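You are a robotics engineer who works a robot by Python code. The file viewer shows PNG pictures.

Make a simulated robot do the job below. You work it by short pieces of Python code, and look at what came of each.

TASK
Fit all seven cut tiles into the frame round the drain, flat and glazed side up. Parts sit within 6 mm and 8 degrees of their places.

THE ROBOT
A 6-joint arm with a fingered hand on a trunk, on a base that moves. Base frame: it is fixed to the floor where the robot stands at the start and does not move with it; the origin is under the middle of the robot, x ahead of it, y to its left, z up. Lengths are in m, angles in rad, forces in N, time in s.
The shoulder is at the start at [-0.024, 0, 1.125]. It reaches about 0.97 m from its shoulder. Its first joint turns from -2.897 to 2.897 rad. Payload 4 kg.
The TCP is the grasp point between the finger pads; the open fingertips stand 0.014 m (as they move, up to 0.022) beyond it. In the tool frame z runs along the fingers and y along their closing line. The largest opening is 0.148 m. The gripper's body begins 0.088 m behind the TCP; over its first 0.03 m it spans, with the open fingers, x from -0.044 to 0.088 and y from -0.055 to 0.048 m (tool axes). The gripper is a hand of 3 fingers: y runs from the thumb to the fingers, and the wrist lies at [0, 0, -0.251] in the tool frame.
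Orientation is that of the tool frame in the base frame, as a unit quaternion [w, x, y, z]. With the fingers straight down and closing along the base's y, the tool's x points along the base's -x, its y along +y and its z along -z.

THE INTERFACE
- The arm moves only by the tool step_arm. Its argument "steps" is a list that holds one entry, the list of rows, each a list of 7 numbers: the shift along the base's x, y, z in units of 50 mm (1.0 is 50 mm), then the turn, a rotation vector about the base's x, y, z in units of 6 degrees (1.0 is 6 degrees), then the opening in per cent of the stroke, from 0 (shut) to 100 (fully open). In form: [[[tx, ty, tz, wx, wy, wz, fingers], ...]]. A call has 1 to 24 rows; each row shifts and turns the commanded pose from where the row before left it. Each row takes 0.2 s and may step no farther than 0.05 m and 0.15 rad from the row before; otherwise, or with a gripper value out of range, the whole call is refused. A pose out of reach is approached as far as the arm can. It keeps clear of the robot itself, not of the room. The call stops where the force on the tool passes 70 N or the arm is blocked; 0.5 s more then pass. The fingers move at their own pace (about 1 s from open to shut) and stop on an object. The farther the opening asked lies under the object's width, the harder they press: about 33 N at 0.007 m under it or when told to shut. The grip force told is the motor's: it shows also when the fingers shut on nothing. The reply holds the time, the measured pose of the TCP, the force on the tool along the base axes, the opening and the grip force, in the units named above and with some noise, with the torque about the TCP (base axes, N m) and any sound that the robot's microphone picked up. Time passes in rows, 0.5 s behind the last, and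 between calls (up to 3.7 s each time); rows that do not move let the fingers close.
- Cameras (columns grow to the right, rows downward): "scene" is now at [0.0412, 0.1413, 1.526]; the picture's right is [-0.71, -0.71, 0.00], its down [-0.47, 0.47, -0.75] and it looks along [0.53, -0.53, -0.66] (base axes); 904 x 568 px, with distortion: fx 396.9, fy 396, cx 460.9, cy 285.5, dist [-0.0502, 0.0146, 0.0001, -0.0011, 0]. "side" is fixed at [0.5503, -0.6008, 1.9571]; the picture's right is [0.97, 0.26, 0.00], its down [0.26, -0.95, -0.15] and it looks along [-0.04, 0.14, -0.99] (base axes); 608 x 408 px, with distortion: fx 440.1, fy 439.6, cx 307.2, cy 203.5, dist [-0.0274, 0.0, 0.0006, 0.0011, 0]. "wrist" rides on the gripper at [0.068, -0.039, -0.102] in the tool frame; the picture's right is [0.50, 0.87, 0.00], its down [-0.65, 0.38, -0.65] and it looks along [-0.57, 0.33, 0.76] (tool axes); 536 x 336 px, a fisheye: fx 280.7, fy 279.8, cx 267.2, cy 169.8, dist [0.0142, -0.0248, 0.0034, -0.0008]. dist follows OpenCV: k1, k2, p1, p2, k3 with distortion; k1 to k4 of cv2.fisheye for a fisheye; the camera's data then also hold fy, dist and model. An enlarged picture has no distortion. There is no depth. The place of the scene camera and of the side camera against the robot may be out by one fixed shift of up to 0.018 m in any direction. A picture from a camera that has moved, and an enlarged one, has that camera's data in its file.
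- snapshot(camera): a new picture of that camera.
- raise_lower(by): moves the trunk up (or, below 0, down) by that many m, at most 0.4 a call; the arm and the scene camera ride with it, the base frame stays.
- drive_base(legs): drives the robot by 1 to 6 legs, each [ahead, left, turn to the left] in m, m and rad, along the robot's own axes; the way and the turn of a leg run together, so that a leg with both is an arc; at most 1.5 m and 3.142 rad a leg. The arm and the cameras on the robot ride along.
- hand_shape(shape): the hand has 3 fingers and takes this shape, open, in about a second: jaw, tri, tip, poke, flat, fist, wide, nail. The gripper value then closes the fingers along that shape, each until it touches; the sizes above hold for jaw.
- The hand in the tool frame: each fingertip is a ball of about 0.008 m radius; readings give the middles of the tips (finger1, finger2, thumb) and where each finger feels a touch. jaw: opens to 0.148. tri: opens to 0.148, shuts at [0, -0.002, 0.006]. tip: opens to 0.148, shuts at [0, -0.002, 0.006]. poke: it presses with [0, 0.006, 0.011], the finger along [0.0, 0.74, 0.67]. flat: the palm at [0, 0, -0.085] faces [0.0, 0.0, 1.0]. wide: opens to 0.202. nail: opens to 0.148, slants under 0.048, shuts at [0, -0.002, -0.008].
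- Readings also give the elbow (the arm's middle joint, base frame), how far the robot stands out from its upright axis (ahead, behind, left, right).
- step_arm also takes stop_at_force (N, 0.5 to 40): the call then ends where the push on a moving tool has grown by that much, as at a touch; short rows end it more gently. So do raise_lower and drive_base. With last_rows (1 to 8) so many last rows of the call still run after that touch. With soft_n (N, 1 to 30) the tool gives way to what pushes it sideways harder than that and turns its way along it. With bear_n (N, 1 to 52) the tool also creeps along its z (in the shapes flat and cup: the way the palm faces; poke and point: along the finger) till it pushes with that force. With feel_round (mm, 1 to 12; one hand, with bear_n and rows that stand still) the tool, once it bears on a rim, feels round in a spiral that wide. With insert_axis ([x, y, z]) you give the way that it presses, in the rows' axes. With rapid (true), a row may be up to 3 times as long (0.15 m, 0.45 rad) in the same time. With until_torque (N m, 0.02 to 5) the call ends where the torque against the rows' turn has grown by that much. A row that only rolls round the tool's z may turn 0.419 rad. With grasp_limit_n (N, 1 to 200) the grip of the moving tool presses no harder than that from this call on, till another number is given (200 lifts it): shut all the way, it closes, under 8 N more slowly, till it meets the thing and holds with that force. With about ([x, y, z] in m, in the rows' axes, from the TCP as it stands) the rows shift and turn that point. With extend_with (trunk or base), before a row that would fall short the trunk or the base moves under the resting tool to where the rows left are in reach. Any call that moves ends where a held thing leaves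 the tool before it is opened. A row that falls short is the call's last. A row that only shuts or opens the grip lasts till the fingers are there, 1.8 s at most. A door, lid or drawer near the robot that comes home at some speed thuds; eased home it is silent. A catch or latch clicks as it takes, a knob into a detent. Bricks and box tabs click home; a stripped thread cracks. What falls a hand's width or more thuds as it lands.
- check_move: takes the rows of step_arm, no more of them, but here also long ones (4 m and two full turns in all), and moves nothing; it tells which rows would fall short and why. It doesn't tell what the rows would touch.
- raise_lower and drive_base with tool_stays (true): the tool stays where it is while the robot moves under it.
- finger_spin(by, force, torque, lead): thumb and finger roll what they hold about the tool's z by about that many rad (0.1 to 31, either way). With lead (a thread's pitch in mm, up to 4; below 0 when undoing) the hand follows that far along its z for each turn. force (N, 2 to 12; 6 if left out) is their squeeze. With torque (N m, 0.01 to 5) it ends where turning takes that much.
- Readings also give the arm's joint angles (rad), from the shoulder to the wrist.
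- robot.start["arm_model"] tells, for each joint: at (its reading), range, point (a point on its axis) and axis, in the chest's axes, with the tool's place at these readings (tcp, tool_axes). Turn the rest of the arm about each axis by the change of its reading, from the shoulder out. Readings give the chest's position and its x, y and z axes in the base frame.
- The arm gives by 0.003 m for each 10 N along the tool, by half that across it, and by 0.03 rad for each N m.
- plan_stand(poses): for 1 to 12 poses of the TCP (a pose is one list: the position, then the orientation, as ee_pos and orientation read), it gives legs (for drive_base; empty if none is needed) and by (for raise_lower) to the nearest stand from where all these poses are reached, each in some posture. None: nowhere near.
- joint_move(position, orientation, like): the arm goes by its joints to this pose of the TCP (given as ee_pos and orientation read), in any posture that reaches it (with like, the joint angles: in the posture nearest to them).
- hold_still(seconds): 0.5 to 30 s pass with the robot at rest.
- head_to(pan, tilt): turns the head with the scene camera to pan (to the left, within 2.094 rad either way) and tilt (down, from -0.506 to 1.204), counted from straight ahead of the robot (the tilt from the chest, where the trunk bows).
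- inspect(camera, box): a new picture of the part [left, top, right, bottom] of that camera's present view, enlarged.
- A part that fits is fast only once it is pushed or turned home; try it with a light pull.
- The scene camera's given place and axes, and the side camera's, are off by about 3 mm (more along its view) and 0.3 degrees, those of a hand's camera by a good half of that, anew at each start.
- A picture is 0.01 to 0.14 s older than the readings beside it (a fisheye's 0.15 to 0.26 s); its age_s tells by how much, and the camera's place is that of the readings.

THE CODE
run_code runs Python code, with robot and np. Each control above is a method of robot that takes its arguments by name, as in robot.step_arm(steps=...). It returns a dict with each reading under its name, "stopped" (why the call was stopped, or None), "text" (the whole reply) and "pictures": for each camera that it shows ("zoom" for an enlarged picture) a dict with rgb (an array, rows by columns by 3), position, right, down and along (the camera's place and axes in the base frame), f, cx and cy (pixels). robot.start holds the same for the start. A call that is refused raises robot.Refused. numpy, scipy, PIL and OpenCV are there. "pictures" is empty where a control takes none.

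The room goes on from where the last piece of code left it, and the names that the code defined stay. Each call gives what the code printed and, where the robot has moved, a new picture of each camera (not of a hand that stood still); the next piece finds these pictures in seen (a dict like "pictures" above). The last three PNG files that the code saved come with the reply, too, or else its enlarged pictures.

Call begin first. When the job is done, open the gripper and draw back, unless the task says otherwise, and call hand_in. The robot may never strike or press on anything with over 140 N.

Request:
begin()

```text
The code runs in /workdir/runs/start0.
t: 0.0
ee_pos: [0.2405, -0.3464, 1.135]
orientation: [0.0, 0.0, 1.0, -0.001]
ft_force: [-0.2, -0.5, -0.7]
moment: [0.01, -0.01, -0.02]
gripper_width: 0.1477
gripper_force: 0.1
shape: jaw
fingertips: [[0.071, 0.0413, 0.0059], [-0.0712, 0.0409, 0.0062], [0.0005, -0.0811, 0.0058]]
joint angles: [0.99, 0.103, 0.0, 1.798, 0.12, 1.171, -2.604]
elbow: [0.0673, -0.0639, 1.4875]
trunk travel left (down, up): [-0.275, 0.042]
robot x, y, heading: [0.0023, 0.0031, -0.002]
stands out: [0.323, 0.278, 0.361, 0.438]
chest position: [-0.054, 0.0002, 1.1281]
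chest axes: [[0.9912, 0.0, -0.1322], [0.0, 1.0, 0.0], [0.1322, 0.0, 0.9912]]
head pan, tilt: [-0.784, 0.726]
at 0 s; pictures: scene, wrist, side
```

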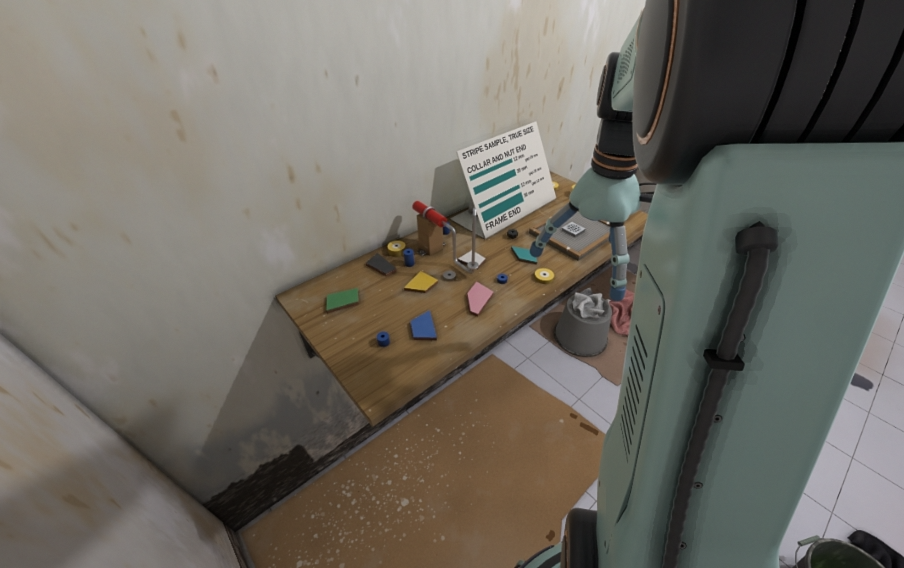

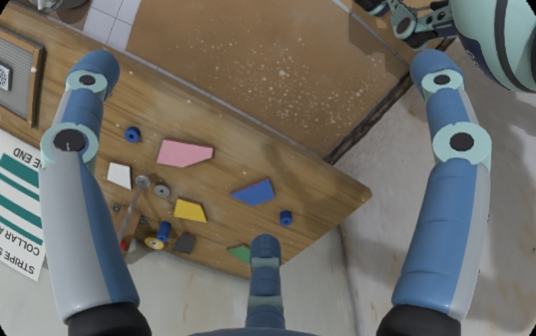

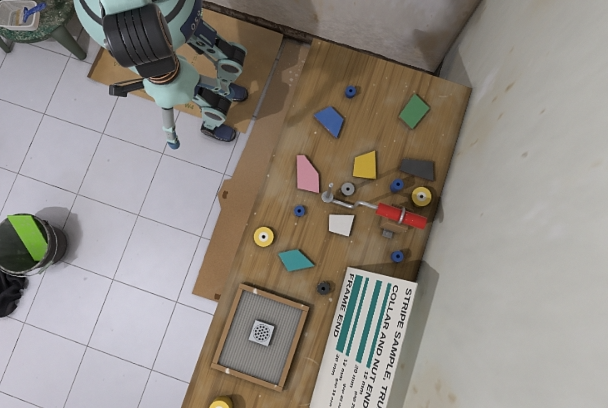

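```python
import json
print({k:(v if k not in('pictures','text') else None) for k,v in robot.start.items()})
for k,p in robot.start['pictures'].items():
    print(k,{a:b for a,b in p.items() if a!='rgb'})
r1=robot.inspect(camera='side',box=[190,265,330,405])
r2=robot.inspect(camera='side',box=[260,80,450,280])
print(r1['text'])
print({a:b for a,b in r1['pictures']['zoom'].items() if a!='rgb'}, r1['pictures']['zoom']['rgb'].shape)
```

```text
{'stopped': None, 'text': None, 't': 0.0, 'ee_pos': [0.2405, -0.3464, 1.135], 'orientation': [0.0, 0.0, 1.0, -0.001], 'ft_force': [-0.2, -0.5, -0.7], 'moment': [0.01, -0.01, -0.02], 'gripper_width': 0.1477, 'gripper_force': 0.1, 'shape': 'jaw', 'fingertips': [[0.071, 0.0413, 0.0059], [-0.0712, 0.0409, 0.0062], [0.0005, -0.0811, 0.0058]], 'joint angles': [0.99, 0.103, 0.0, 1.798, 0.12, 1.171, -2.604], 'elbow': [0.0673, -0.0639, 1.4875], 'trunk travel left (down, up)': [-0.275, 0.042], 'robot x, y, heading': [0.0023, 0.0031, -0.002], 'stands out': [0.323, 0.278, 0.361, 0.438], 'chest position': [-0.054, 0.0002, 1.1281], 'chest axes': [[0.9912, 0.0, -0.1322], [0.0, 1.0, 0.0], [0.1322, 0.0, 0.9912]], 'head pan, tilt': [-0.784, 0.726], 'pictures': None, 'arm_model': {'at': [0.99013, 0.10228, 0.0, 1.79734, 0.12078, 1.17129, -2.60421], 'range': [[-2.86234, 2.86234], [-1.46608, 2.05949], [0.0, 0.0], [0.03491, 2.56563], [-2.86234, 2.86234], [-2.00713, 2.00713], [-3.00197, 3.00197]], 'point': [[0.03, 0.0, -0.1675], [0.03, 0.0, 0.0], [0.0363, -0.0096, 0.1117], [0.0717, -0.0636, 0.3686], [0.1359, -0.1613, 0.3688], [0.2579, -0.3473, 0.293], [0.2672, -0.3473, 0.2236]], 'axis': [[0.0, 0.0, -1.0], [0.8361, 0.5486, 0.0], [0.0, 0.0, 0.0], [0.8361, 0.5486, 0.0], [0.5192, -0.7913, -0.3228], [0.8513, 0.5121, 0.114], [0.1327, 0.0, -0.9912]], 'slides': [False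, False, False, False, False, False, False], 'tcp': [0.2912, -0.3473, 0.0445], 'tool_axes': [[-0.9912, -0.0002, -0.1327], [-0.0001, 1.0, 0.0], [0.1327, 0.0, -0.9912]]}}
scene {'position': array([0.0412, 0.1413, 1.526 ]), 'right': array([-0.7063, -0.7079,  0.    ]), 'down': array([-0.47  ,  0.469 , -0.7478]), 'along': array([ 0.5293, -0.5282, -0.6639]), 'f': 396.9, 'cx': 460.9, 'cy': 285.5, 'fy': 396.0, 'dist': array([-0.0502,  0.0146,  0.0001, -0.0011,  0.    ]), 'model': 'radial', 'age_s': 0.087}
wrist {'position': array([ 0.1721, -0.387 ,  1.2374]), 'right': array([-4.996e-01,  8.662e-01,  2.000e-04]), 'down': array([0.655 , 0.3776, 0.6545]), 'along': array([ 0.5669,  0.3272, -0.7561]), 'f': 280.7, 'cx': 267.2, 'cy': 169.8, 'fy': 279.8, 'dist': array([ 0.0142, -0.0248,  0.0034, -0.0008]), 'model': 'fisheye', 'age_s': 0.172}
side {'position': array([ 0.5503, -0.6008,  1.9571]), 'right': array([0.9652, 0.2616, 0.    ]), 'down': array([ 0.2588, -0.9547, -0.1466]), 'along': array([-0.0384,  0.1415, -0.9892]), 'f': 440.1, 'cx': 307.2, 'cy': 203.5, 'fy': 439.6, 'dist': array([-0.0274,  0.    ,  0.0006,  0.0011,  0.    ]), 'model': 'radial', 'age_s': 0.102}
2.89 times; it has an f, cx and cy of its own
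{'position': array([ 0.5503, -0.6008,  1.9571]), 'right': array([0.9652, 0.2616, 0.    ]), 'down': array([ 0.2588, -0.9547, -0.1466]), 'along': array([-0.0384,  0.1415, -0.9892]), 'f': 1272.6, 'cx': 441.8, 'cy': -178.3, 'age_s': 0.102} (410, 608, 3)
at 0 s; pictures: 002_zoom.png, 003_zoom.png
```

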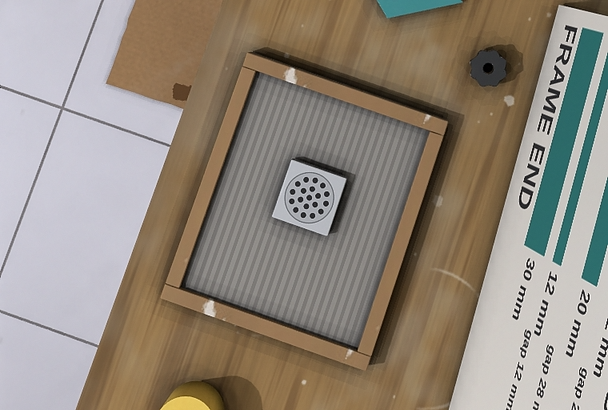

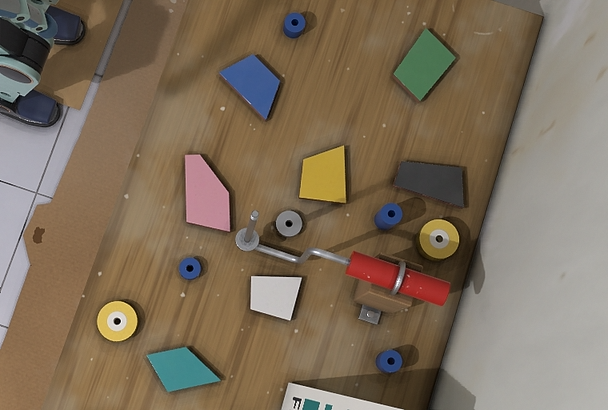

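```python
import cv2, os
from PIL import Image
os.makedirs('im',exist_ok=True)
cent={'blue':(329,121),'green':(414,111),'pink':(308,173),'yellow':(365,165),'dark':(417,168),'white':(341,225),'teal':(295,260)}
Z={}
for k,(u,v) in cent.items():
    r=robot.inspect(camera='side',box=[u-48,v-32,u+48,v+32])
    Z[k]=r['pictures']['zoom']
    print(k,r['text'],Z[k]['rgb'].shape,Z[k]['f'])
ims=[Z[k]['rgb'] for k in cent]
h=min(i.shape[0] for i in ims);w=min(i.shape[1] for i in ims)
ims=[i[:h,:w] for i in ims]+[np.zeros((h,w,3),np.uint8)]
Image.fromarray(np.vstack([np.hstack(ims[0:2]),np.hstack(ims[2:4])])).save('a.png')
Image.fromarray(np.vstack([np.hstack(ims[4:6]),np.hstack(ims[6:8])])).save('b.png')
r=robot.inspect(camera='scene',box=[300,110,680,360])
S1=r['pictures']['zoom']
Image.fromarray(S1['rgb']).save('c.png')
```

```text
blue 6.32 times; it has an f, cx and cy of its own (410, 608, 3) 2781.0
green 6.29 times; it has an f, cx and cy of its own (410, 608, 3) 2769.0
pink 6.32 times; it has an f, cx and cy of its own (410, 608, 3) 2783.4
yellow 6.32 times; it has an f, cx and cy of its own (410, 608, 3) 2781.0
dark 6.30 times; it has an f, cx and cy of its own (410, 608, 3) 2773.8
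white 6.33 times; it has an f, cx and cy of its own (410, 608, 3) 2785.8
teal 6.32 times; it has an f, cx and cy of its own (410, 608, 3) 2783.4
at 0 s; pictures: a.png, b.png, c.png
```

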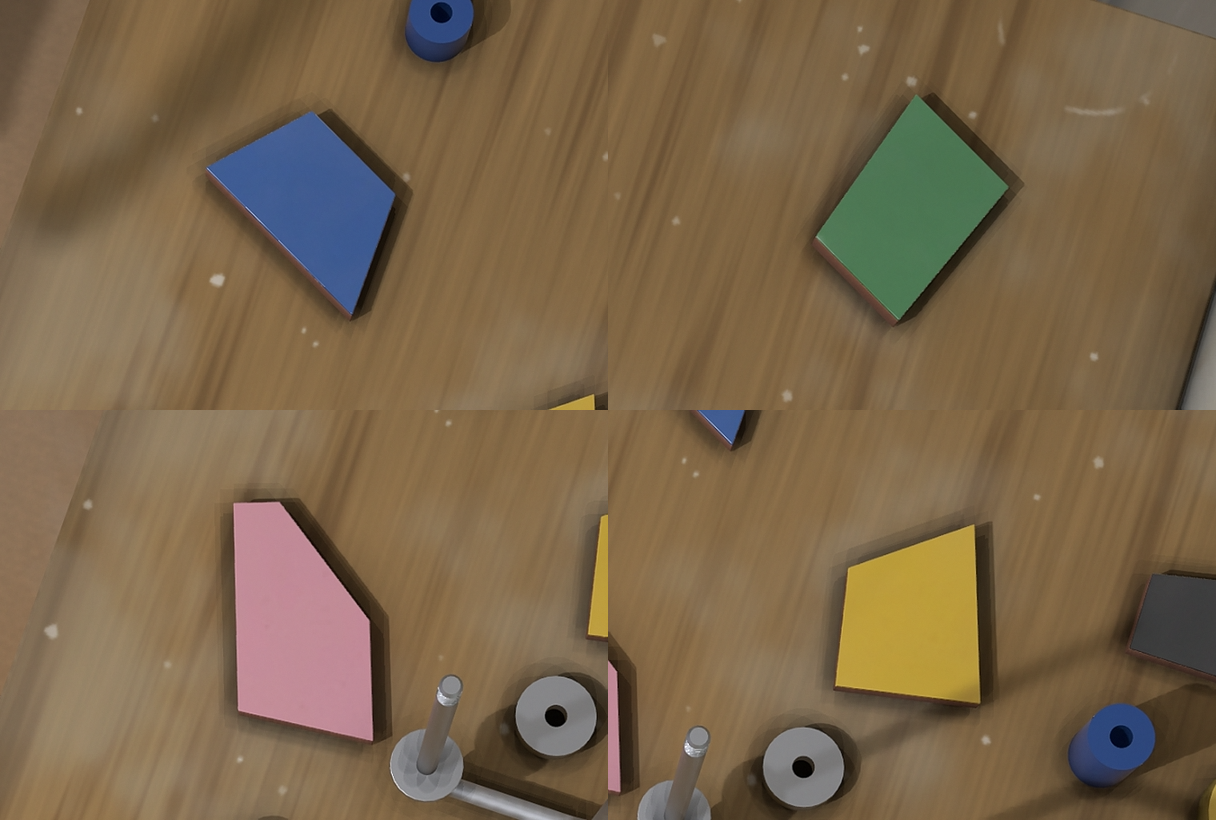

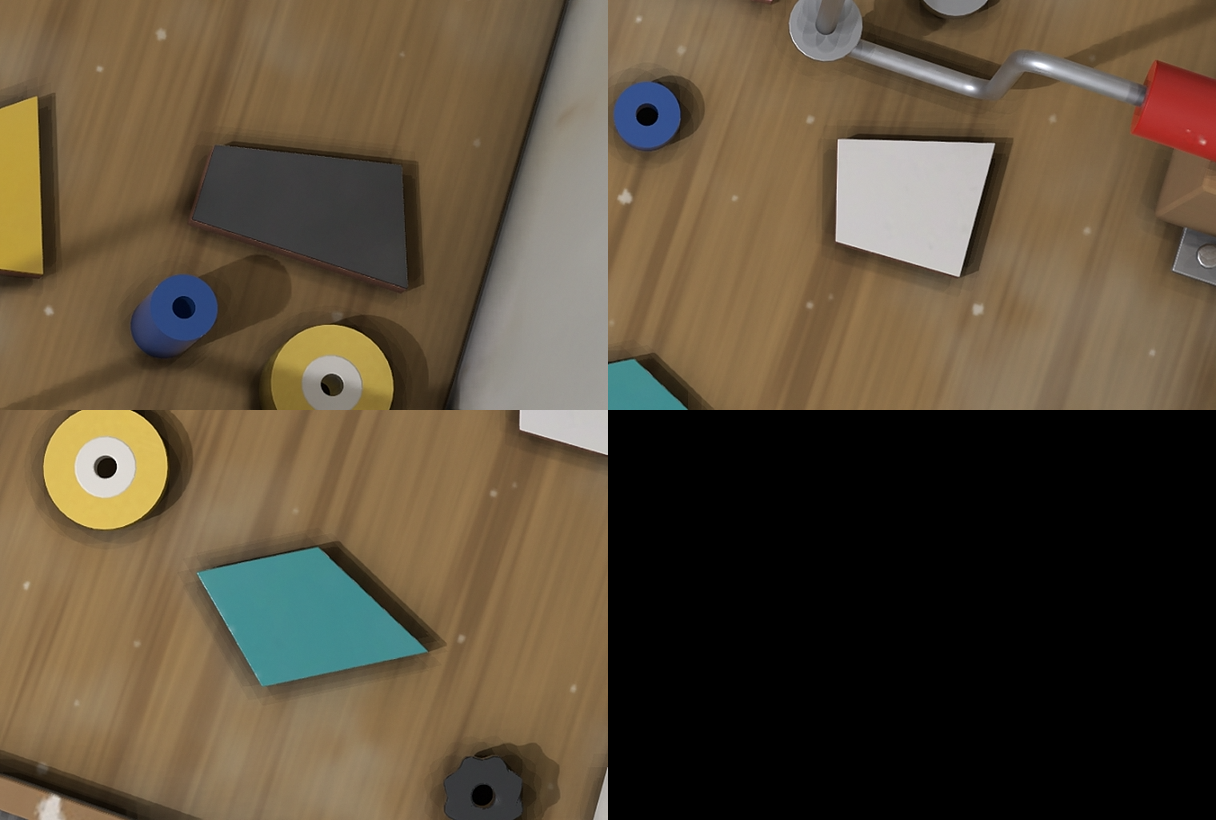

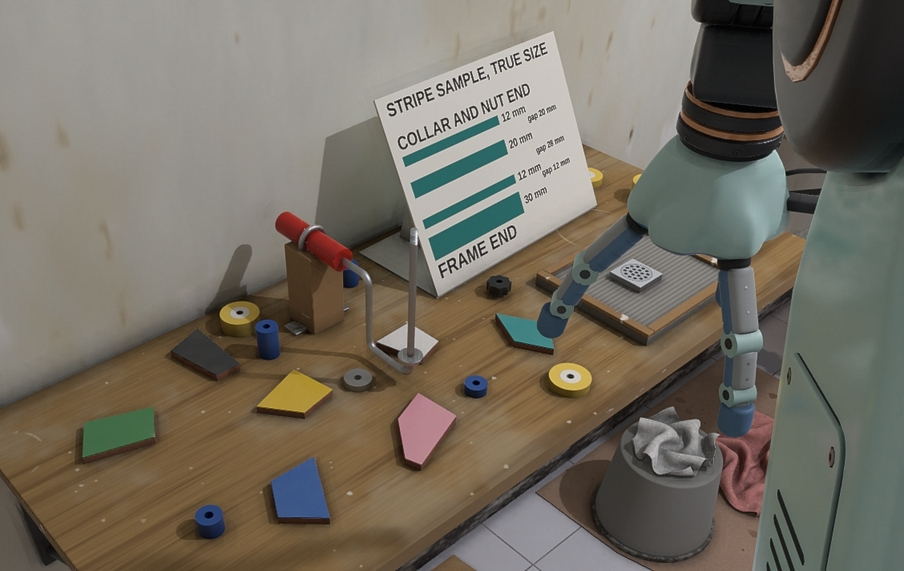

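```python
def ray(p,u,v):
    u=np.atleast_1d(np.array(u,float));v=np.atleast_1d(np.array(v,float))
    f=p['f'];fy=p.get('fy',f)
    pts=np.stack([u,v],1).reshape(-1,1,2)
    K=np.array([[f,0,p['cx']],[0,fy,p['cy']],[0,0,1]])
    if 'dist' in p and p.get('model')=='fisheye':
        n=cv2.fisheye.undistortPoints(pts,K,np.array(p['dist'],float)).reshape(-1,2)
    elif 'dist' in p:
        n=cv2.undistortPoints(pts,K,np.array(p['dist'],float)).reshape(-1,2)
    else:
        n=np.stack([(u-p['cx'])/f,(v-p['cy'])/fy],1)
    d=n[:,:1]*np.array(p['right'])+n[:,1:]*np.array(p['down'])+np.array(p['along'])
    return d/np.linalg.norm(d,axis=1,keepdims=True)
def onz(p,uv,z):
    uv=np.array(uv,float).reshape(-1,2)
    d=ray(p,uv[:,0],uv[:,1]);o=np.array(p['position'])
    t=(z-o[2])/d[:,2]
    return o+d*t[:,None]
def proj(p,X):
    X=np.array(X,float).reshape(-1,3)-np.array(p['position'])
    c=np.stack([X@p['right'],X@p['down'],X@p['along']],1)
    f=p['f'];fy=p.get('fy',f)
    K=np.array([[f,0,p['cx']],[0,fy,p['cy']],[0,0,1]])
    if 'dist' in p and p.get('model')=='fisheye':
        return cv2.fisheye.projectPoints(c.reshape(-1,1,3),np.zeros(3),np.zeros(3),K,np.array(p['dist'],float))[0].reshape(-1,2)
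    if 'dist' in p:
        return cv2.projectPoints(c,np.zeros(3),np.zeros(3),K,np.array(p['dist'],float))[0].reshape(-1,2)
    return np.stack([f*c[:,0]/c[:,2]+p['cx'],fy*c[:,1]/c[:,2]+p['cy']],1)
def tri(obs):
    A=np.zeros((3,3));b=np.zeros(3)
    for p,(u,v) in obs:
        d=ray(p,u,v)[0];M=np.eye(3)-np.outer(d,d);A+=M;b+=M@np.array(p['position'])
    X=np.linalg.solve(A,b)
    res=[np.linalg.norm(np.cross(X-p['position'],ray(p,u,v)[0])) for p,(u,v) in obs]
    return X,res
np.set_printoptions(precision=4,suppress=True,linewidth=150)
print(tri([(Z['blue'],(207,169)),(S1,(329,519))]))
print(tri([(Z['blue'],(351,315)),(S1,(315,457))]))
print(tri([(Z['green'],(917-608,96)),(S1,(82,458))]))
print(tri([(Z['pink'],(372,740-410)),(S1,(418,393))]))
print(tri([(Z['teal'],(427,651-410)),(S1,(496,313))]))
print(tri([(Z['yellow'],(974-608,525-410)),(S1,(258,407))]))
```

```text
(array([ 0.4687, -0.2188,  0.8799]), [np.float64(0.005122361947268737), np.float64(0.005122361947268796)])
(array([ 0.5397, -0.2634,  0.8816]), [np.float64(0.00454900077468282), np.float64(0.004549000774682908)])
(array([ 0.7049, -0.094 ,  0.8821]), [np.float64(0.005557840631940897), np.float64(0.005557840631941)])
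(array([ 0.5331, -0.4105,  0.8823]), [np.float64(0.004965152491739885), np.float64(0.004965152491739862)])
(array([ 0.5687, -0.5872,  0.8829]), [np.float64(0.0042739069173471315), np.float64(0.004273906917347106)])
(array([ 0.6408, -0.2699,  0.8819]), [np.float64(0.004156357250788671), np.float64(0.004156357250788662)])
at 0 s; pictures: none, as the robot has not moved
```

```python
from scipy import ndimage as ndi
rough={'blue':[(207,169),(313,112),(395,193),(351,315)],
'green':[(917-608,96),(1008-608,186),(899-608,320),(817-608,237)],
'pink':[(234,93),(280,92),(369,210),(372,330),(238,301)],
'yellow':[(848-608,159),(974-608,115),(980-608,293),(836-608,275)],
'dark':[(215,145),(403,165),(407,287),(194,217)],
'white':[(838-608,139),(994-608,143),(960-608,276),(836-608,241)],
'teal':[(197,163),(319,137),(427,241),(263,275)]}
def refine_poly(img,poly,half=5,trim=0.12,pad=3):
    img=img.astype(float);poly=np.array(poly,float);n=len(poly);c=poly.mean(0)
    lines=[]
    for i in range(n):
        a,b=poly[i],poly[(i+1)%n];L=np.linalg.norm(b-a);t=(b-a)/L;nn=np.array([t[1],-t[0]])
        if nn@(a-c)<0: nn=-nn
        ss=np.linspace(trim*L,(1-trim)*L,max(8,int(L/2)));oo=np.arange(-half-pad,half+pad+.01,.25)
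        P=a+ss[:,None,None]*t+oo[None,:,None]*nn
        V=np.stack([ndi.map_coordinates(img[...,k],[P[...,1],P[...,0]],order=1,mode='nearest') for k in range(3)],-1)
        pts=[]
        for j in range(len(ss)):
            ins=V[j,:int(pad*4)].mean(0)
            d=np.linalg.norm(V[j]-ins,axis=1)
            g=np.gradient(ndi.gaussian_filter1d(d,2))
            g[:int(pad*4)]=0
            # first strong peak
            th=0.5*g.max()
            idx=[k for k in range(1,len(g)-1) if g[k]>=th and g[k]>=g[k-1] and g[k]>=g[k+1]]
            if idx: pts.append(P[j,idx[0]])
        pts=np.array(pts,np.float32)
        vx,vy,x0,y0=cv2.fitLine(pts,cv2.DIST_HUBER,0,.01,.01).ravel()
        lines.append((np.array([x0,y0]),np.array([vx,vy])))
    out=[]
    for i in range(n):
        (p1,d1),(p2,d2)=lines[i-1],lines[i]
        s=np.linalg.solve(np.stack([d1,-d2],1),p2-p1);out.append(p1+s[0]*d1)
    return np.array(out)
def describe(P):
    P=np.array(P)[:,:2];n=len(P)
    L=[np.linalg.norm(P[(i+1)%n]-P[i])*1000 for i in range(n)]
    A=[np.degrees(np.arccos(np.dot(P[i-1]-P[i],P[(i+1)%n]-P[i])/np.linalg.norm(P[i-1]-P[i])/np.linalg.norm(P[(i+1)%n]-P[i]))) for i in range(n)]
    return np.round(L,1),np.round(A,1),round(area(P)*1e6)
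def area(P):
    x,y=P[:,0],P[:,1];return 0.5*np.sum(x*np.roll(y,-1)-y*np.roll(x,-1))
T0={};PX={}
for k in rough:
    px=refine_poly(Z[k]['rgb'],rough[k],half=4);PX[k]=px
    P=onz(Z[k],px,0.882)[:,:2]
    if area(P)<0: P=P[::-1]
    T0[k]=P
    print(k,np.abs(px-rough[k]).max().round(1),P.mean(0),*describe(P))
r=robot.inspect(camera='side',box=[190,280,340,392]);ZF=r['pictures']['zoom']
Image.fromarray(cv2.resize(ZF['rgb'],None,fx=2,fy=2,interpolation=cv2.INTER_CUBIC)).save('a.png')
print(ZF['rgb'].shape)
```

```text
blue 2.9 [ 0.5104 -0.2224] [53.1 48.6 48.6 84.6] [ 62.9 117.  104.1  76. ] 3148
green 2.8 [ 0.7091 -0.146 ] [48.2 73.4 53.8 73.5] [103.4  81.   97.9  77.7] 3678
pink 1.1 [ 0.4881 -0.3726] [54.4 48.3 59.9 18.3 83.8] [104.3  75.7 144.9 124.6  90.5] 3935
yellow 1.9 [ 0.6222 -0.3171] [57.7 72.8 53.5 48.3] [ 89.9  82.3  71.2 116.6] 3235
dark 1.5 [ 0.7504 -0.2875] [88.4 49.8 74.1 31.8] [ 90.   71.3  96.8 101.9] 3241
white 1.1 [ 0.6001 -0.4754] [49.7 54.2 61.4 40. ] [104.6  89.6  75.7  90.1] 2575
teal 2.0 [ 0.5149 -0.5886] [65.3 58.3 47.  50.2] [107.5  55.  125.1  72.4] 2682
(410, 608, 3)
at 0 s; pictures: a.png
```

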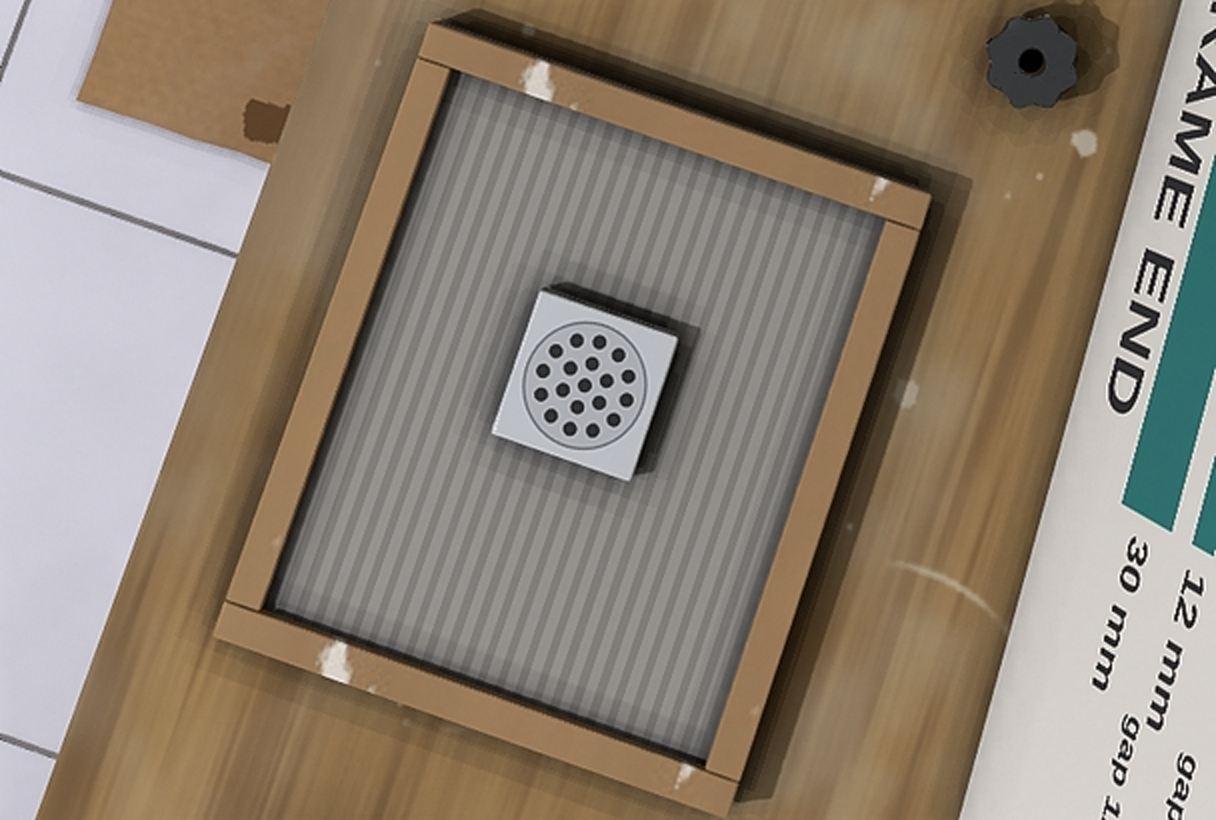

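```python
fin=np.array([(450,69),(887,222),(706,769),(262,610)])/2-0.25
fout=np.array([(430,22),(931,195),(728,817),(214,636)])/2-0.25
dr=np.array([(541,290),(678,338),(629,481),(492,432)])/2-.25
print(tri([(ZF,dr[0]),(S1,(642,290))]),tri([(ZF,dr[1]),(S1,(610,273))]),tri([(ZF,fout[0]),(S1,(646,336))]),tri([(ZF,fout[1]),(S1,(537,274))]))
for nm,p in (('in',fin),('out',fout),('drain',dr)):
    P=onz(ZF,p,0.888)[:,:2]
    if area(P)<0:P=P[::-1]
    print(nm,P,describe(P))
print(sum(area(P) for P in T0.values())*1e6)
r=robot.inspect(camera='scene',box=[500,180,650,275]);S2=r['pictures']['zoom']
```

```text
(array([ 0.4657, -0.7474,  0.8899]), [np.float64(0.0027203732536884013), np.float64(0.002720373253688264)]) (array([ 0.514 , -0.7494,  0.8918]), [np.float64(0.003887395918518222), np.float64(0.0038873959185182203)]) (array([ 0.4085, -0.6729,  0.888 ]), [np.float64(0.005524915573825736), np.float64(0.005524915573825827)]) (array([ 0.5815, -0.6842,  0.8889]), [np.float64(0.0038356371465568385), np.float64(0.0038356371465569673)])
in [[ 0.4043 -0.869 ]
 [ 0.5557 -0.8786]
 [ 0.5667 -0.6986]
 [ 0.4144 -0.6887]] (array([151.7, 180.4, 152.6, 180.6]), array([90.4, 89.9, 90.2, 89.5]), 27458)
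out [[ 0.3917 -0.8808]
 [ 0.5665 -0.8908]
 [ 0.5784 -0.6864]
 [ 0.4037 -0.6758]] (array([175. , 204.7, 175. , 205.3]), array([89.9, 90.1, 90.1, 89.9]), 35878)
drain [[ 0.4603 -0.7964]
 [ 0.5075 -0.7995]
 [ 0.5106 -0.752 ]
 [ 0.4632 -0.7491]] (array([47.3, 47.6, 47.5, 47.4]), array([90.3, 89.9, 89.8, 89.9]), 2249)
22492.77653779429
at 0 s; pictures: 013_zoom.png
```

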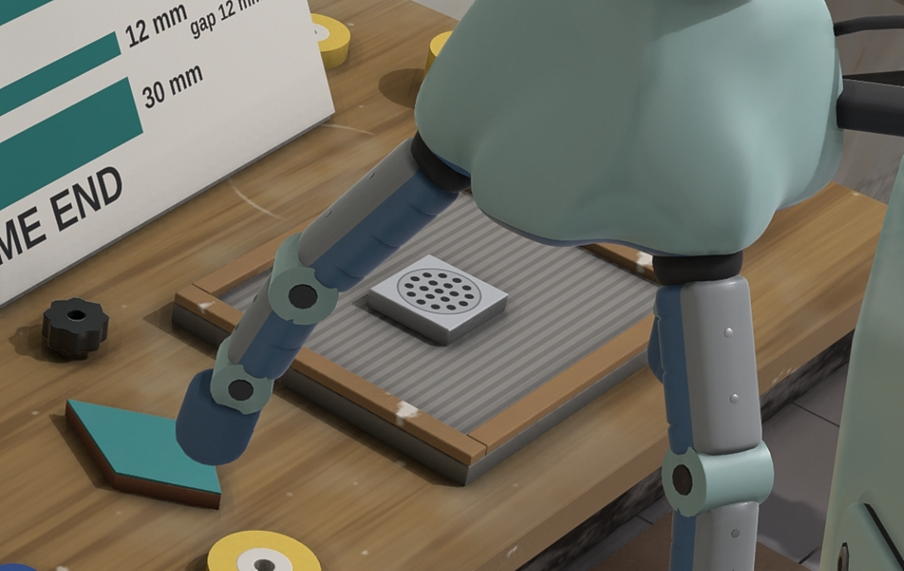

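```python
Pin=onz(ZF,fin,0.888)[:,:2]; Pin=Pin[::-1] if area(Pin)<0 else Pin
Pdr=onz(ZF,dr,0.891)[:,:2]; Pdr=Pdr[::-1] if area(Pdr)<0 else Pdr
def R2(a): return np.array([[np.cos(a),-np.sin(a)],[np.sin(a),np.cos(a)]])
e=(Pin[1]-Pin[0])+(Pin[2]-Pin[3]); e2=(Pin[2]-Pin[1])+(Pin[3]-Pin[0])
fa=(np.arctan2(e[1],e[0])+np.arctan2(e2[1],e2[0])-np.pi/2)/2; fc=Pin.mean(0)
W,H=np.linalg.norm(e)/2*1000,np.linalg.norm(e2)/2*1000
DR=(Pdr-fc)@R2(fa)*1000
print(np.degrees(fa),fc,W,H,DR)
def cen(P):
    x,y=P[:,0],P[:,1];cr=x*np.roll(y,-1)-y*np.roll(x,-1)
    return np.array([((x+np.roll(x,-1))*cr).sum(),((y+np.roll(y,-1))*cr).sum()])/(3*cr.sum())
SH={k:(P-cen(P))*1000 for k,P in T0.items()}
def sep(A,B):
    best=-1e9
    for P,Q in ((A,B),(B,A)):
        E=np.roll(P,-1,0)-P;N=np.stack([E[:,1],-E[:,0]],1);N/=np.linalg.norm(N,axis=1,keepdims=True)
        best=max(best,((Q@N.T).min(0)-(P*N).sum(1)).max())
    return best
cands={}
for k,S in SH.items():
    c=[]
    for i in range(len(S)):
        ed=S[(i+1)%len(S)]-S[i];a0=np.arctan2(ed[1],ed[0])
        for w in range(4):
            a=w*np.pi/2-a0;Q=S@R2(a).T
            t=R2(w*np.pi/2)@[1,0];n=R2(w*np.pi/2)@[0,1]
            hn=(H if w%2==0 else W)/2;ht=(W if w%2==0 else H)/2
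            off=-hn+1.5-(Q@n).min()
            lo=-ht+1-(Q@t).min();hi=ht-1-(Q@t).max()
            for s in np.linspace(lo,hi,int((hi-lo)/2)+2):
                p=off*n+s*t
                if sep(Q+p,DR)>-0.5: c.append((a,p,Q+p))
    cands[k]=c;print(k,len(c))
names=list(SH)
def sepm(A,B):
    def one(P,Q):
        E=np.roll(P,-1,1)-P;N=np.stack([E[...,1],-E[...,0]],-1);N/=np.linalg.norm(N,axis=-1,keepdims=True)
        d=np.einsum('aed,bvd->abev',N,Q).min(-1)-(P*N).sum(-1)[:,None,:]
        return d.max(-1)
    return np.maximum(one(A,B),one(B,A).T)
AR={k:np.array([c[2] for c in cands[k]]) for k in names}
OK={}
for i,a in enumerate(names):
    for b in names[i+1:]:
        m=sepm(AR[a],AR[b])>0.3;OK[a,b]=m;OK[b,a]=m.T
sols=[]
import time;t0=time.time()
def dfs(asg,dom):
    if time.time()-t0>100: return
    if not dom: sols.append(dict(asg));return
    k=min(dom,key=lambda x:dom[x].sum())
    for i in np.nonzero(dom[k])[0]:
        nd={b:dom[b]&OK[k,b][i] for b in dom if b!=k}
        if all(v.any() for v in nd.values()):
            asg[k]=i;dfs(asg,nd);del asg[k]
dfs({}, {k:np.ones(len(cands[k]),bool) for k in names})
print(len(sols),time.time()-t0)
uniq={}
for s in sols:
    key=tuple((round(np.degrees(cands[k][s[k]][0])%360/10),)+tuple(np.round(cands[k][s[k]][1]/1000)) for k in names)
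    uniq.setdefault(key,[]).append(s)
for key,v in uniq.items(): print(len(v),[(k,round(np.degrees(cands[k][v[0][k]][0])%360),cands[k][v[0][k]][1].round()) for k in names])
```

```text
-3.5001368734924765 [ 0.4853 -0.7837] 152.15796454495424 180.45868841466248 [[-23.9282 -13.5892]
 [ 23.2296 -13.8236]
 [ 23.4088  33.6084]
 [-23.9443  33.6498]]
blue 446
green 353
pink 211
yellow 306
dark 425
white 538
teal 550
0 100.00373268127441
at 0 s; pictures: none, as the robot has not moved
```

```python
from scipy.optimize import least_squares
# (tile, edge index on wall, wall idx) wall 0 bottom,1 right,2 top,3 left
onwall={'pink':[(4,2),(3,1)],'white':[(2,2),(3,3)],'blue':[(3,3)],'yellow':[(3,3),(0,0)],'green':[(2,0)],'dark':[(3,0),(0,1)],'teal':[(0,1)]}
ondrain={'pink':(1,2),'blue':(1,3),'green':(0,0),'teal':(2,1)}
pairs=[('pink',0,'white',1),('white',0,'blue',2),('blue',0,'yellow',2),('yellow',1,'green',1),('green',3,'dark',2),('dark',1,'teal',3),('teal',1,'pink',2)]
init={'pink':(25,62),'white':(-45,65),'blue':(-52,5),'yellow':(-47,-55),'green':(8,-52),'dark':(52,-45),'teal':(50,25)}
def edge(P,i): return P[i],P[(i+1)%len(P)]
def solve_layout(SH,W,H,DR):
    FR=np.array([[-W/2,-H/2],[W/2,-H/2],[W/2,H/2],[-W/2,H/2]])
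    x0=[]
    for k in names:
        i,w=onwall[k][0];a,b=edge(SH[k],i);x0+=[*init[k],w*np.pi/2-np.arctan2(*(b-a)[::-1])]
    def polys(x): return {k:SH[k]@R2(x[3*j+2]).T+x[3*j:3*j+2] for j,k in enumerate(names)}
    def outd(a,b,p):
        t=(b-a)/np.linalg.norm(b-a);return (p-a)@np.array([t[1],-t[0]])
    def res(x):
        Ps=polys(x);r=[];gw,gd,gt=x[-3:]
        for k in names:
            for i,w in onwall[k]:
                for p in edge(Ps[k],i): r.append(-outd(*edge(FR,w),p)-gw)
        for k,(i,w) in ondrain.items():
            for p in edge(Ps[k],i): r.append(outd(*edge(DR,w),p)-gd)
        for a,i,b,j in pairs:
            for p in edge(Ps[b],j): r.append(outd(*edge(Ps[a],i),p)-gt)
        return np.array(r)
    s=least_squares(res,np.array(x0+[2,2,2.]))
    print('gaps',s.x[-3:],'rms',np.sqrt(np.mean(s.fun**2)),np.abs(s.fun).max())
    return {k:s.x[3*j:3*j+3] for j,k in enumerate(names)},polys(s.x),FR
LAY,LP,FR=solve_layout(SH,W,H,DR)
for k in names: print(k,LAY[k][:2],'turn needed',(np.degrees(LAY[k][2]+fa)+180)%360-180)
COL={'blue':(60,90,170),'green':(70,130,80),'pink':(210,145,165),'yellow':(205,165,50),'dark':(70,70,70),'white':(215,210,210),'teal':(60,150,150)}
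im=np.full((900,800,3),140,np.uint8)
tp=lambda P:(np.array(P)*[4,-4]+[400,450]).astype(np.int32)
cv2.polylines(im,[tp(FR)],True,(120,60,0),2);cv2.fillPoly(im,[tp(DR)],(255,255,255))
for k in names:
    cv2.fillPoly(im,[tp(LP[k])],COL[k])
    for i,p in enumerate(LP[k]): cv2.putText(im,str(i),tuple(int(q) for q in tp(p*0.8+0.2*LAY[k][:2])),0,.6,(0,0,0),2)
Image.fromarray(im).save('a.png')
sd=robot.start['pictures']['side'];sc=robot.start['pictures']['scene']
print('shelf',onz(sd,[(314,39),(182,406),(472,88),(415,280)],0.872))
print('bucket',onz(sc,[(583,354),(557,335),(608,340),(620,330)],0.0))
print('feet',onz(sd,[(247,95),(237,135),(200,130)],0.03))
print('green bucket',onz(sd,[(66,240)],0.0),onz(sd,[(48,245)],0.25))
print('rod',tri([(Z['pink'],(450,687-410)),(S1,(414,230))]),tri([(Z['pink'],(426,765-410)),(S1,(410,356))]))
q=[0,0,1,0]
print(robot.plan_stand(poses=[[.75,-.29,.88]+q,[.71,-.146,.88]+q,[.42,-.87,.89]+q,[.55,-.87,.89]+q,[.5,-.22,.88]+q]))
```

```text
gaps [2.5865 1.9475 1.561 ] rms 0.23358532178807043 0.5076339227652535
blue [-51.8878   6.6507] turn needed -62.05830376525972
green [  6.7326 -52.3265] turn needed -151.04238787582366
pink [21.9319 63.9603] turn needed -110.21485872647685
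yellow [-44.9481 -58.0232] turn needed -11.484448537248227
dark [ 53.8142 -44.4789] turn needed 89.66560712736407
white [-44.5794  65.3549] turn needed -17.138188366519103
teal [50.6717 23.1432] turn needed 59.62861647239876
shelf [[ 0.4099 -0.0149  0.872 ]
 [ 0.3497 -0.9876  0.872 ]
 [ 0.8429 -0.0389  0.872 ]
 [ 0.8106 -0.5588  0.872 ]]
bucket [[ 0.4805 -1.1383  0.    ]
 [ 0.6424 -1.1506  0.    ]
 [ 0.4387 -1.3055  0.    ]
 [ 0.4286 -1.4109  0.    ]]
feet [[ 0.0752  0.0907  0.03  ]
 [ 0.0854 -0.1047  0.03  ]
 [-0.0845 -0.1259  0.03  ]]
green bucket [[-0.527  -0.7635  0.    ]] [[-0.4521 -0.7801  0.25  ]]
rod (array([ 0.5561, -0.4209,  1.0742]), [np.float64(0.004300733648635302), np.float64(0.004300733648635189)]) (array([ 0.5559, -0.4203,  0.9162]), [np.float64(0.004865814547883696), np.float64(0.0048658145478835)])
{'stopped': None, 'text': 'legs: None\nby: None', 'legs': None, 'by': None, 'pictures': {}}
at 0 s; pictures: scene, wrist, side, a.png
```

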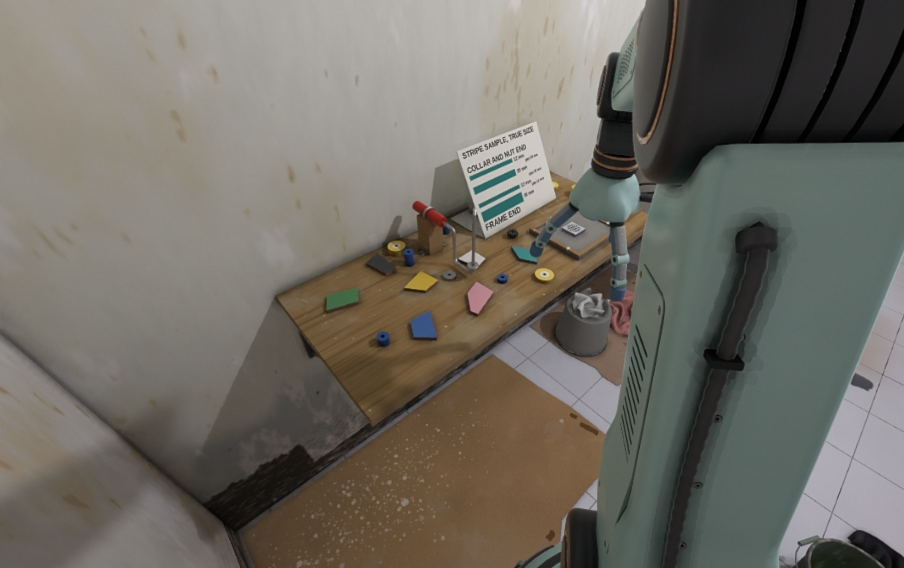

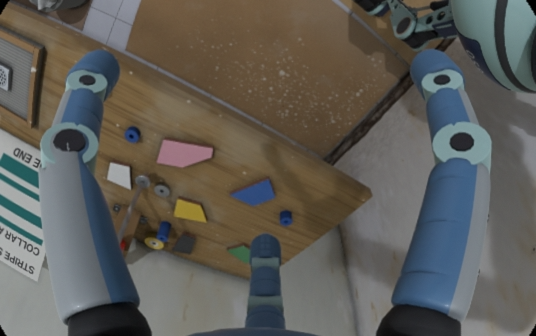

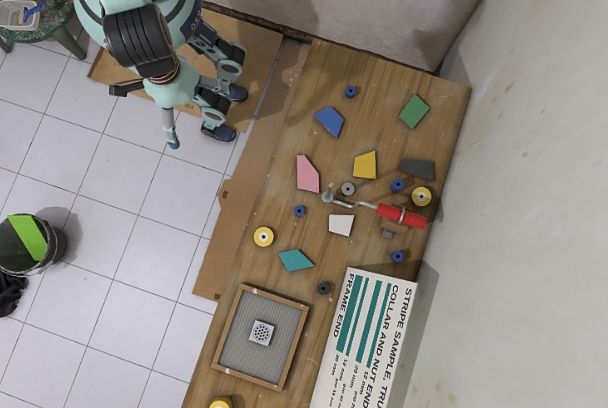

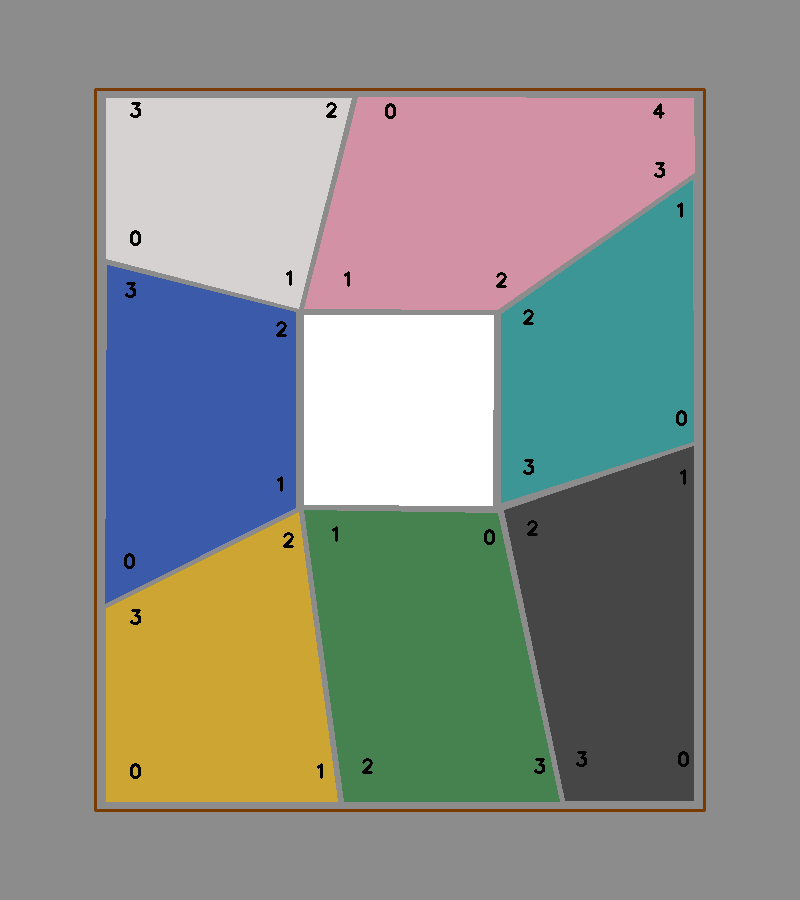

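```python
def brief(r): 
    print(r['stopped'],'t',r['t'],'pos',r['ee_pos'],'q',r['orientation'],'F',r['ft_force'],'w',r['gripper_width'],'gf',r['gripper_force'],'tips',r['fingertips'])
for shp in ['jaw','tip','nail']:
    r=robot.hand_shape(shape=shp);print(shp)
    for g in [60,45,35,28,20]:
        r=robot.step_arm(steps=[[[0,0,0,0,0,0,g]]*2]);print(g,r['gripper_width'],r['fingertips'])
print(r['text'])
for nm,ps in {'a':[[.75,-.29,.88]+q,[.71,-.146,.88]+q],'b':[[.42,-.87,.89]+q,[.55,-.87,.89]+q],'c':[[.75,-.29,.88]+q,[.54,-.83,.89]+q],'d':[[.71,-.146,.88]+q,[.49,-.84,.89]+q],'e':[[.62,-.32,.88]+q,[.43,-.84,.89]+q]}.items():
    print(nm,robot.plan_stand(poses=ps)['text'])
```

```text
jaw
60 0.0889 [[0.0448, 0.0263, 0.0057], [-0.0451, 0.0261, 0.0055], [0.0001, -0.0517, 0.0062]]
45 0.0654 [[0.0366, 0.0206, 0.0058], [-0.0364, 0.02, 0.006], [0.0, -0.0413, 0.0065]]
35 0.052 [[0.0277, 0.0172, 0.0058], [-0.0293, 0.0167, 0.0058], [-0.0006, -0.0343, 0.006]]
28 0.0402 [[0.0231, 0.0139, 0.0055], [-0.0241, 0.0145, 0.0061], [0.0005, -0.028, 0.0066]]
20 0.0291 [[0.0176, 0.0105, 0.0051], [-0.0182, 0.0097, 0.0051], [0.0002, -0.0211, 0.0053]]
tip
60 0.0882 [[0.0451, 0.0263, 0.0061], [-0.0447, 0.0265, 0.0056], [0.0004, -0.0522, 0.0057]]
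45 0.0662 [[0.035, 0.0204, 0.0052], [-0.0357, 0.0204, 0.0049], [0.0, -0.0411, 0.0055]]
35 0.0515 [[0.0301, 0.0172, 0.0057], [-0.0292, 0.0173, 0.0052], [-0.0004, -0.034, 0.006]]
28 0.0411 [[0.0228, 0.0129, 0.0048], [-0.0224, 0.0129, 0.0051], [0.0001, -0.0282, 0.0057]]
20 0.0281 [[0.0136, 0.0075, 0.0026], [-0.0138, 0.0076, 0.0034], [-0.0003, -0.0185, 0.004]]
nail
60 0.089 [[0.0445, 0.0261, 0.0054], [-0.0444, 0.0257, 0.0054], [-0.0002, -0.0529, 0.006]]
45 0.0668 [[0.0349, 0.02, 0.0028], [-0.0346, 0.02, 0.0035], [0.0001, -0.0412, 0.0035]]
35 0.0513 [[0.0291, 0.0168, -0.0061], [-0.0289, 0.017, -0.0059], [0.0002, -0.0334, -0.0061]]
28 0.0399 [[0.0254, 0.0137, -0.0085], [-0.0243, 0.0138, -0.0087], [0.0, -0.0289, -0.0075]]
20 0.0294 [[0.0193, 0.0106, -0.0077], [-0.0189, 0.0107, -0.0081], [0.0003, -0.023, -0.0079]]
t: 22.5
ee_pos: [0.2405, -0.3464, 1.135]
orientation: [0.0, 0.0, 1.0, -0.001]
ft_force: [-0.1, -0.1, -0.7]
mean force: [-0.02, -0.22, -0.15]
moment: [0.0, -0.03, 0.0]
gripper_width: 0.0294
gripper_force: 0.1
shape: nail
fingertips: [[0.0193, 0.0106, -0.0077], [-0.0189, 0.0107, -0.0081], [0.0003, -0.023, -0.0079]]
joint angles: [0.99, 0.103, 0.0, 1.798, 0.12, 1.171, -2.604]
elbow: [0.0673, -0.0639, 1.4875]
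joints allow a turn about the tool's z of: [5.585, -0.349]
trunk travel left (down, up): [-0.275, 0.042]
robot x, y, heading: [0.0023, 0.0031, -0.002]
stands out: [0.309, 0.278, 0.361, 0.421]
chest position: [-0.054, 0.0002, 1.1281]
chest axes: [[0.9912, 0.0, -0.1322], [0.0, 1.0, 0.0], [0.1322, 0.0, 0.9912]]
head pan, tilt: [-0.784, 0.726]
a legs: None
by: None
b legs: [[0.075, -0.6, 0.0]]
by: 0.0
c legs: None
by: None
d legs: None
by: None
e legs: [[0.075, -0.45, 0.0]]
by: 0.0
at 23 s; pictures: scene, wrist, side
```

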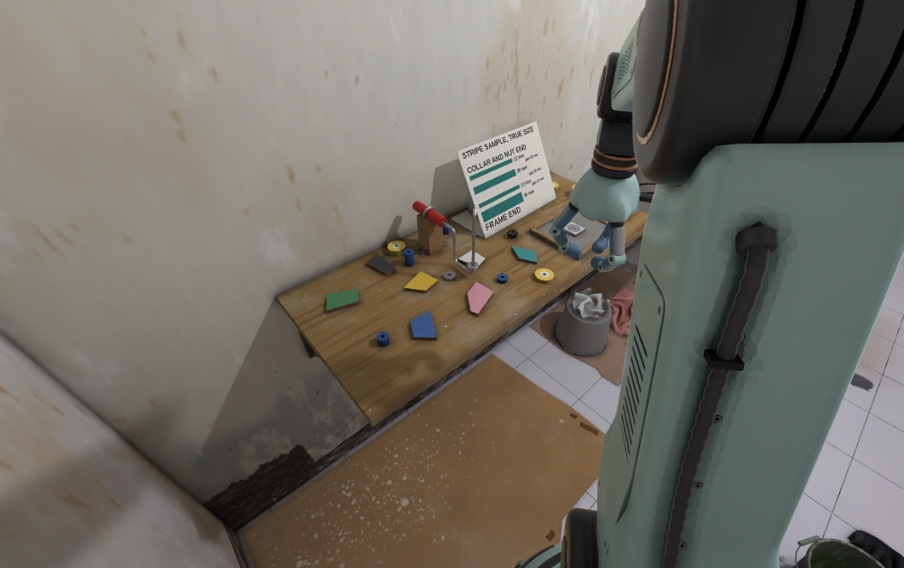

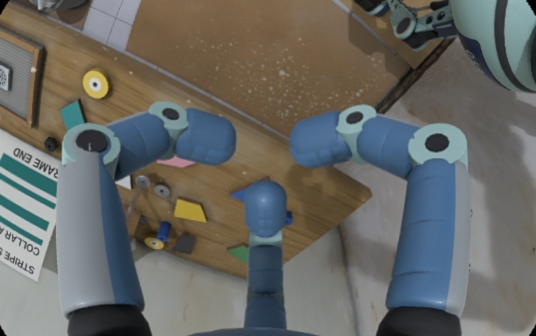

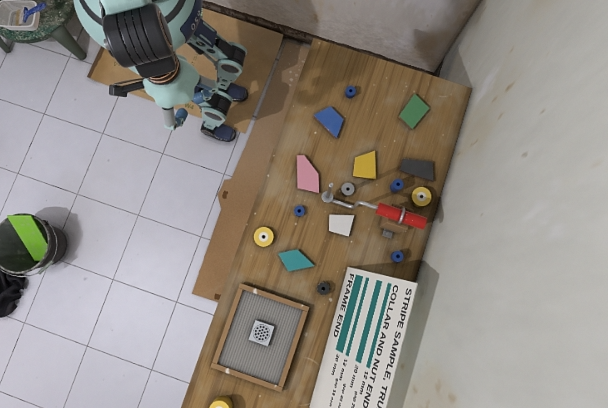

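```python
from scipy.spatial.transform import Rotation as Rot
r=robot.hand_shape(shape='jaw')
r=robot.step_arm(steps=[[[-0.9,-0.35,0,0,0,0,100]]*5])
print(r['text'])
r=robot.inspect(camera='side',box=[40,0,340,200])
```

```text
t: 25.0
ee_pos: [0.0835, -0.4107, 1.1352]
orientation: [-0.001, 0.004, 1.0, 0.002]
ft_force: [-0.9, 0.2, 0.7]
moment: [0.03, -0.01, 0.01]
gripper_width: 0.1473
gripper_force: 0.0
shape: jaw
fingertips: [[0.0707, 0.0403, 0.0061], [-0.0709, 0.0404, 0.0059], [-0.0002, -0.0825, 0.006]]
joint angles: [1.396, 0.119, 0.0, 1.838, 0.141, 1.168, -3.014]
elbow: [0.0387, -0.0803, 1.4843]
out of reach, approached as far as the arm can: row 4 (row 4: joint 6 at its end (1 is at the shoulder); short by 0.024 m and 0.017 rad)
joints allow a turn about the tool's z of: [5.934, 0.0]
trunk travel left (down, up): [-0.275, 0.042]
robot x, y, heading: [0.0023, 0.0031, -0.002]
stands out: [0.26, 0.278, 0.361, 0.501]
chest position: [-0.054, 0.0002, 1.1281]
chest axes: [[0.9912, 0.0, -0.1322], [0.0, 1.0, 0.0], [0.1322, 0.0, 0.9912]]
head pan, tilt: [-0.784, 0.726]
at 25 s; pictures: scene, wrist, side, 042_zoom.png
```

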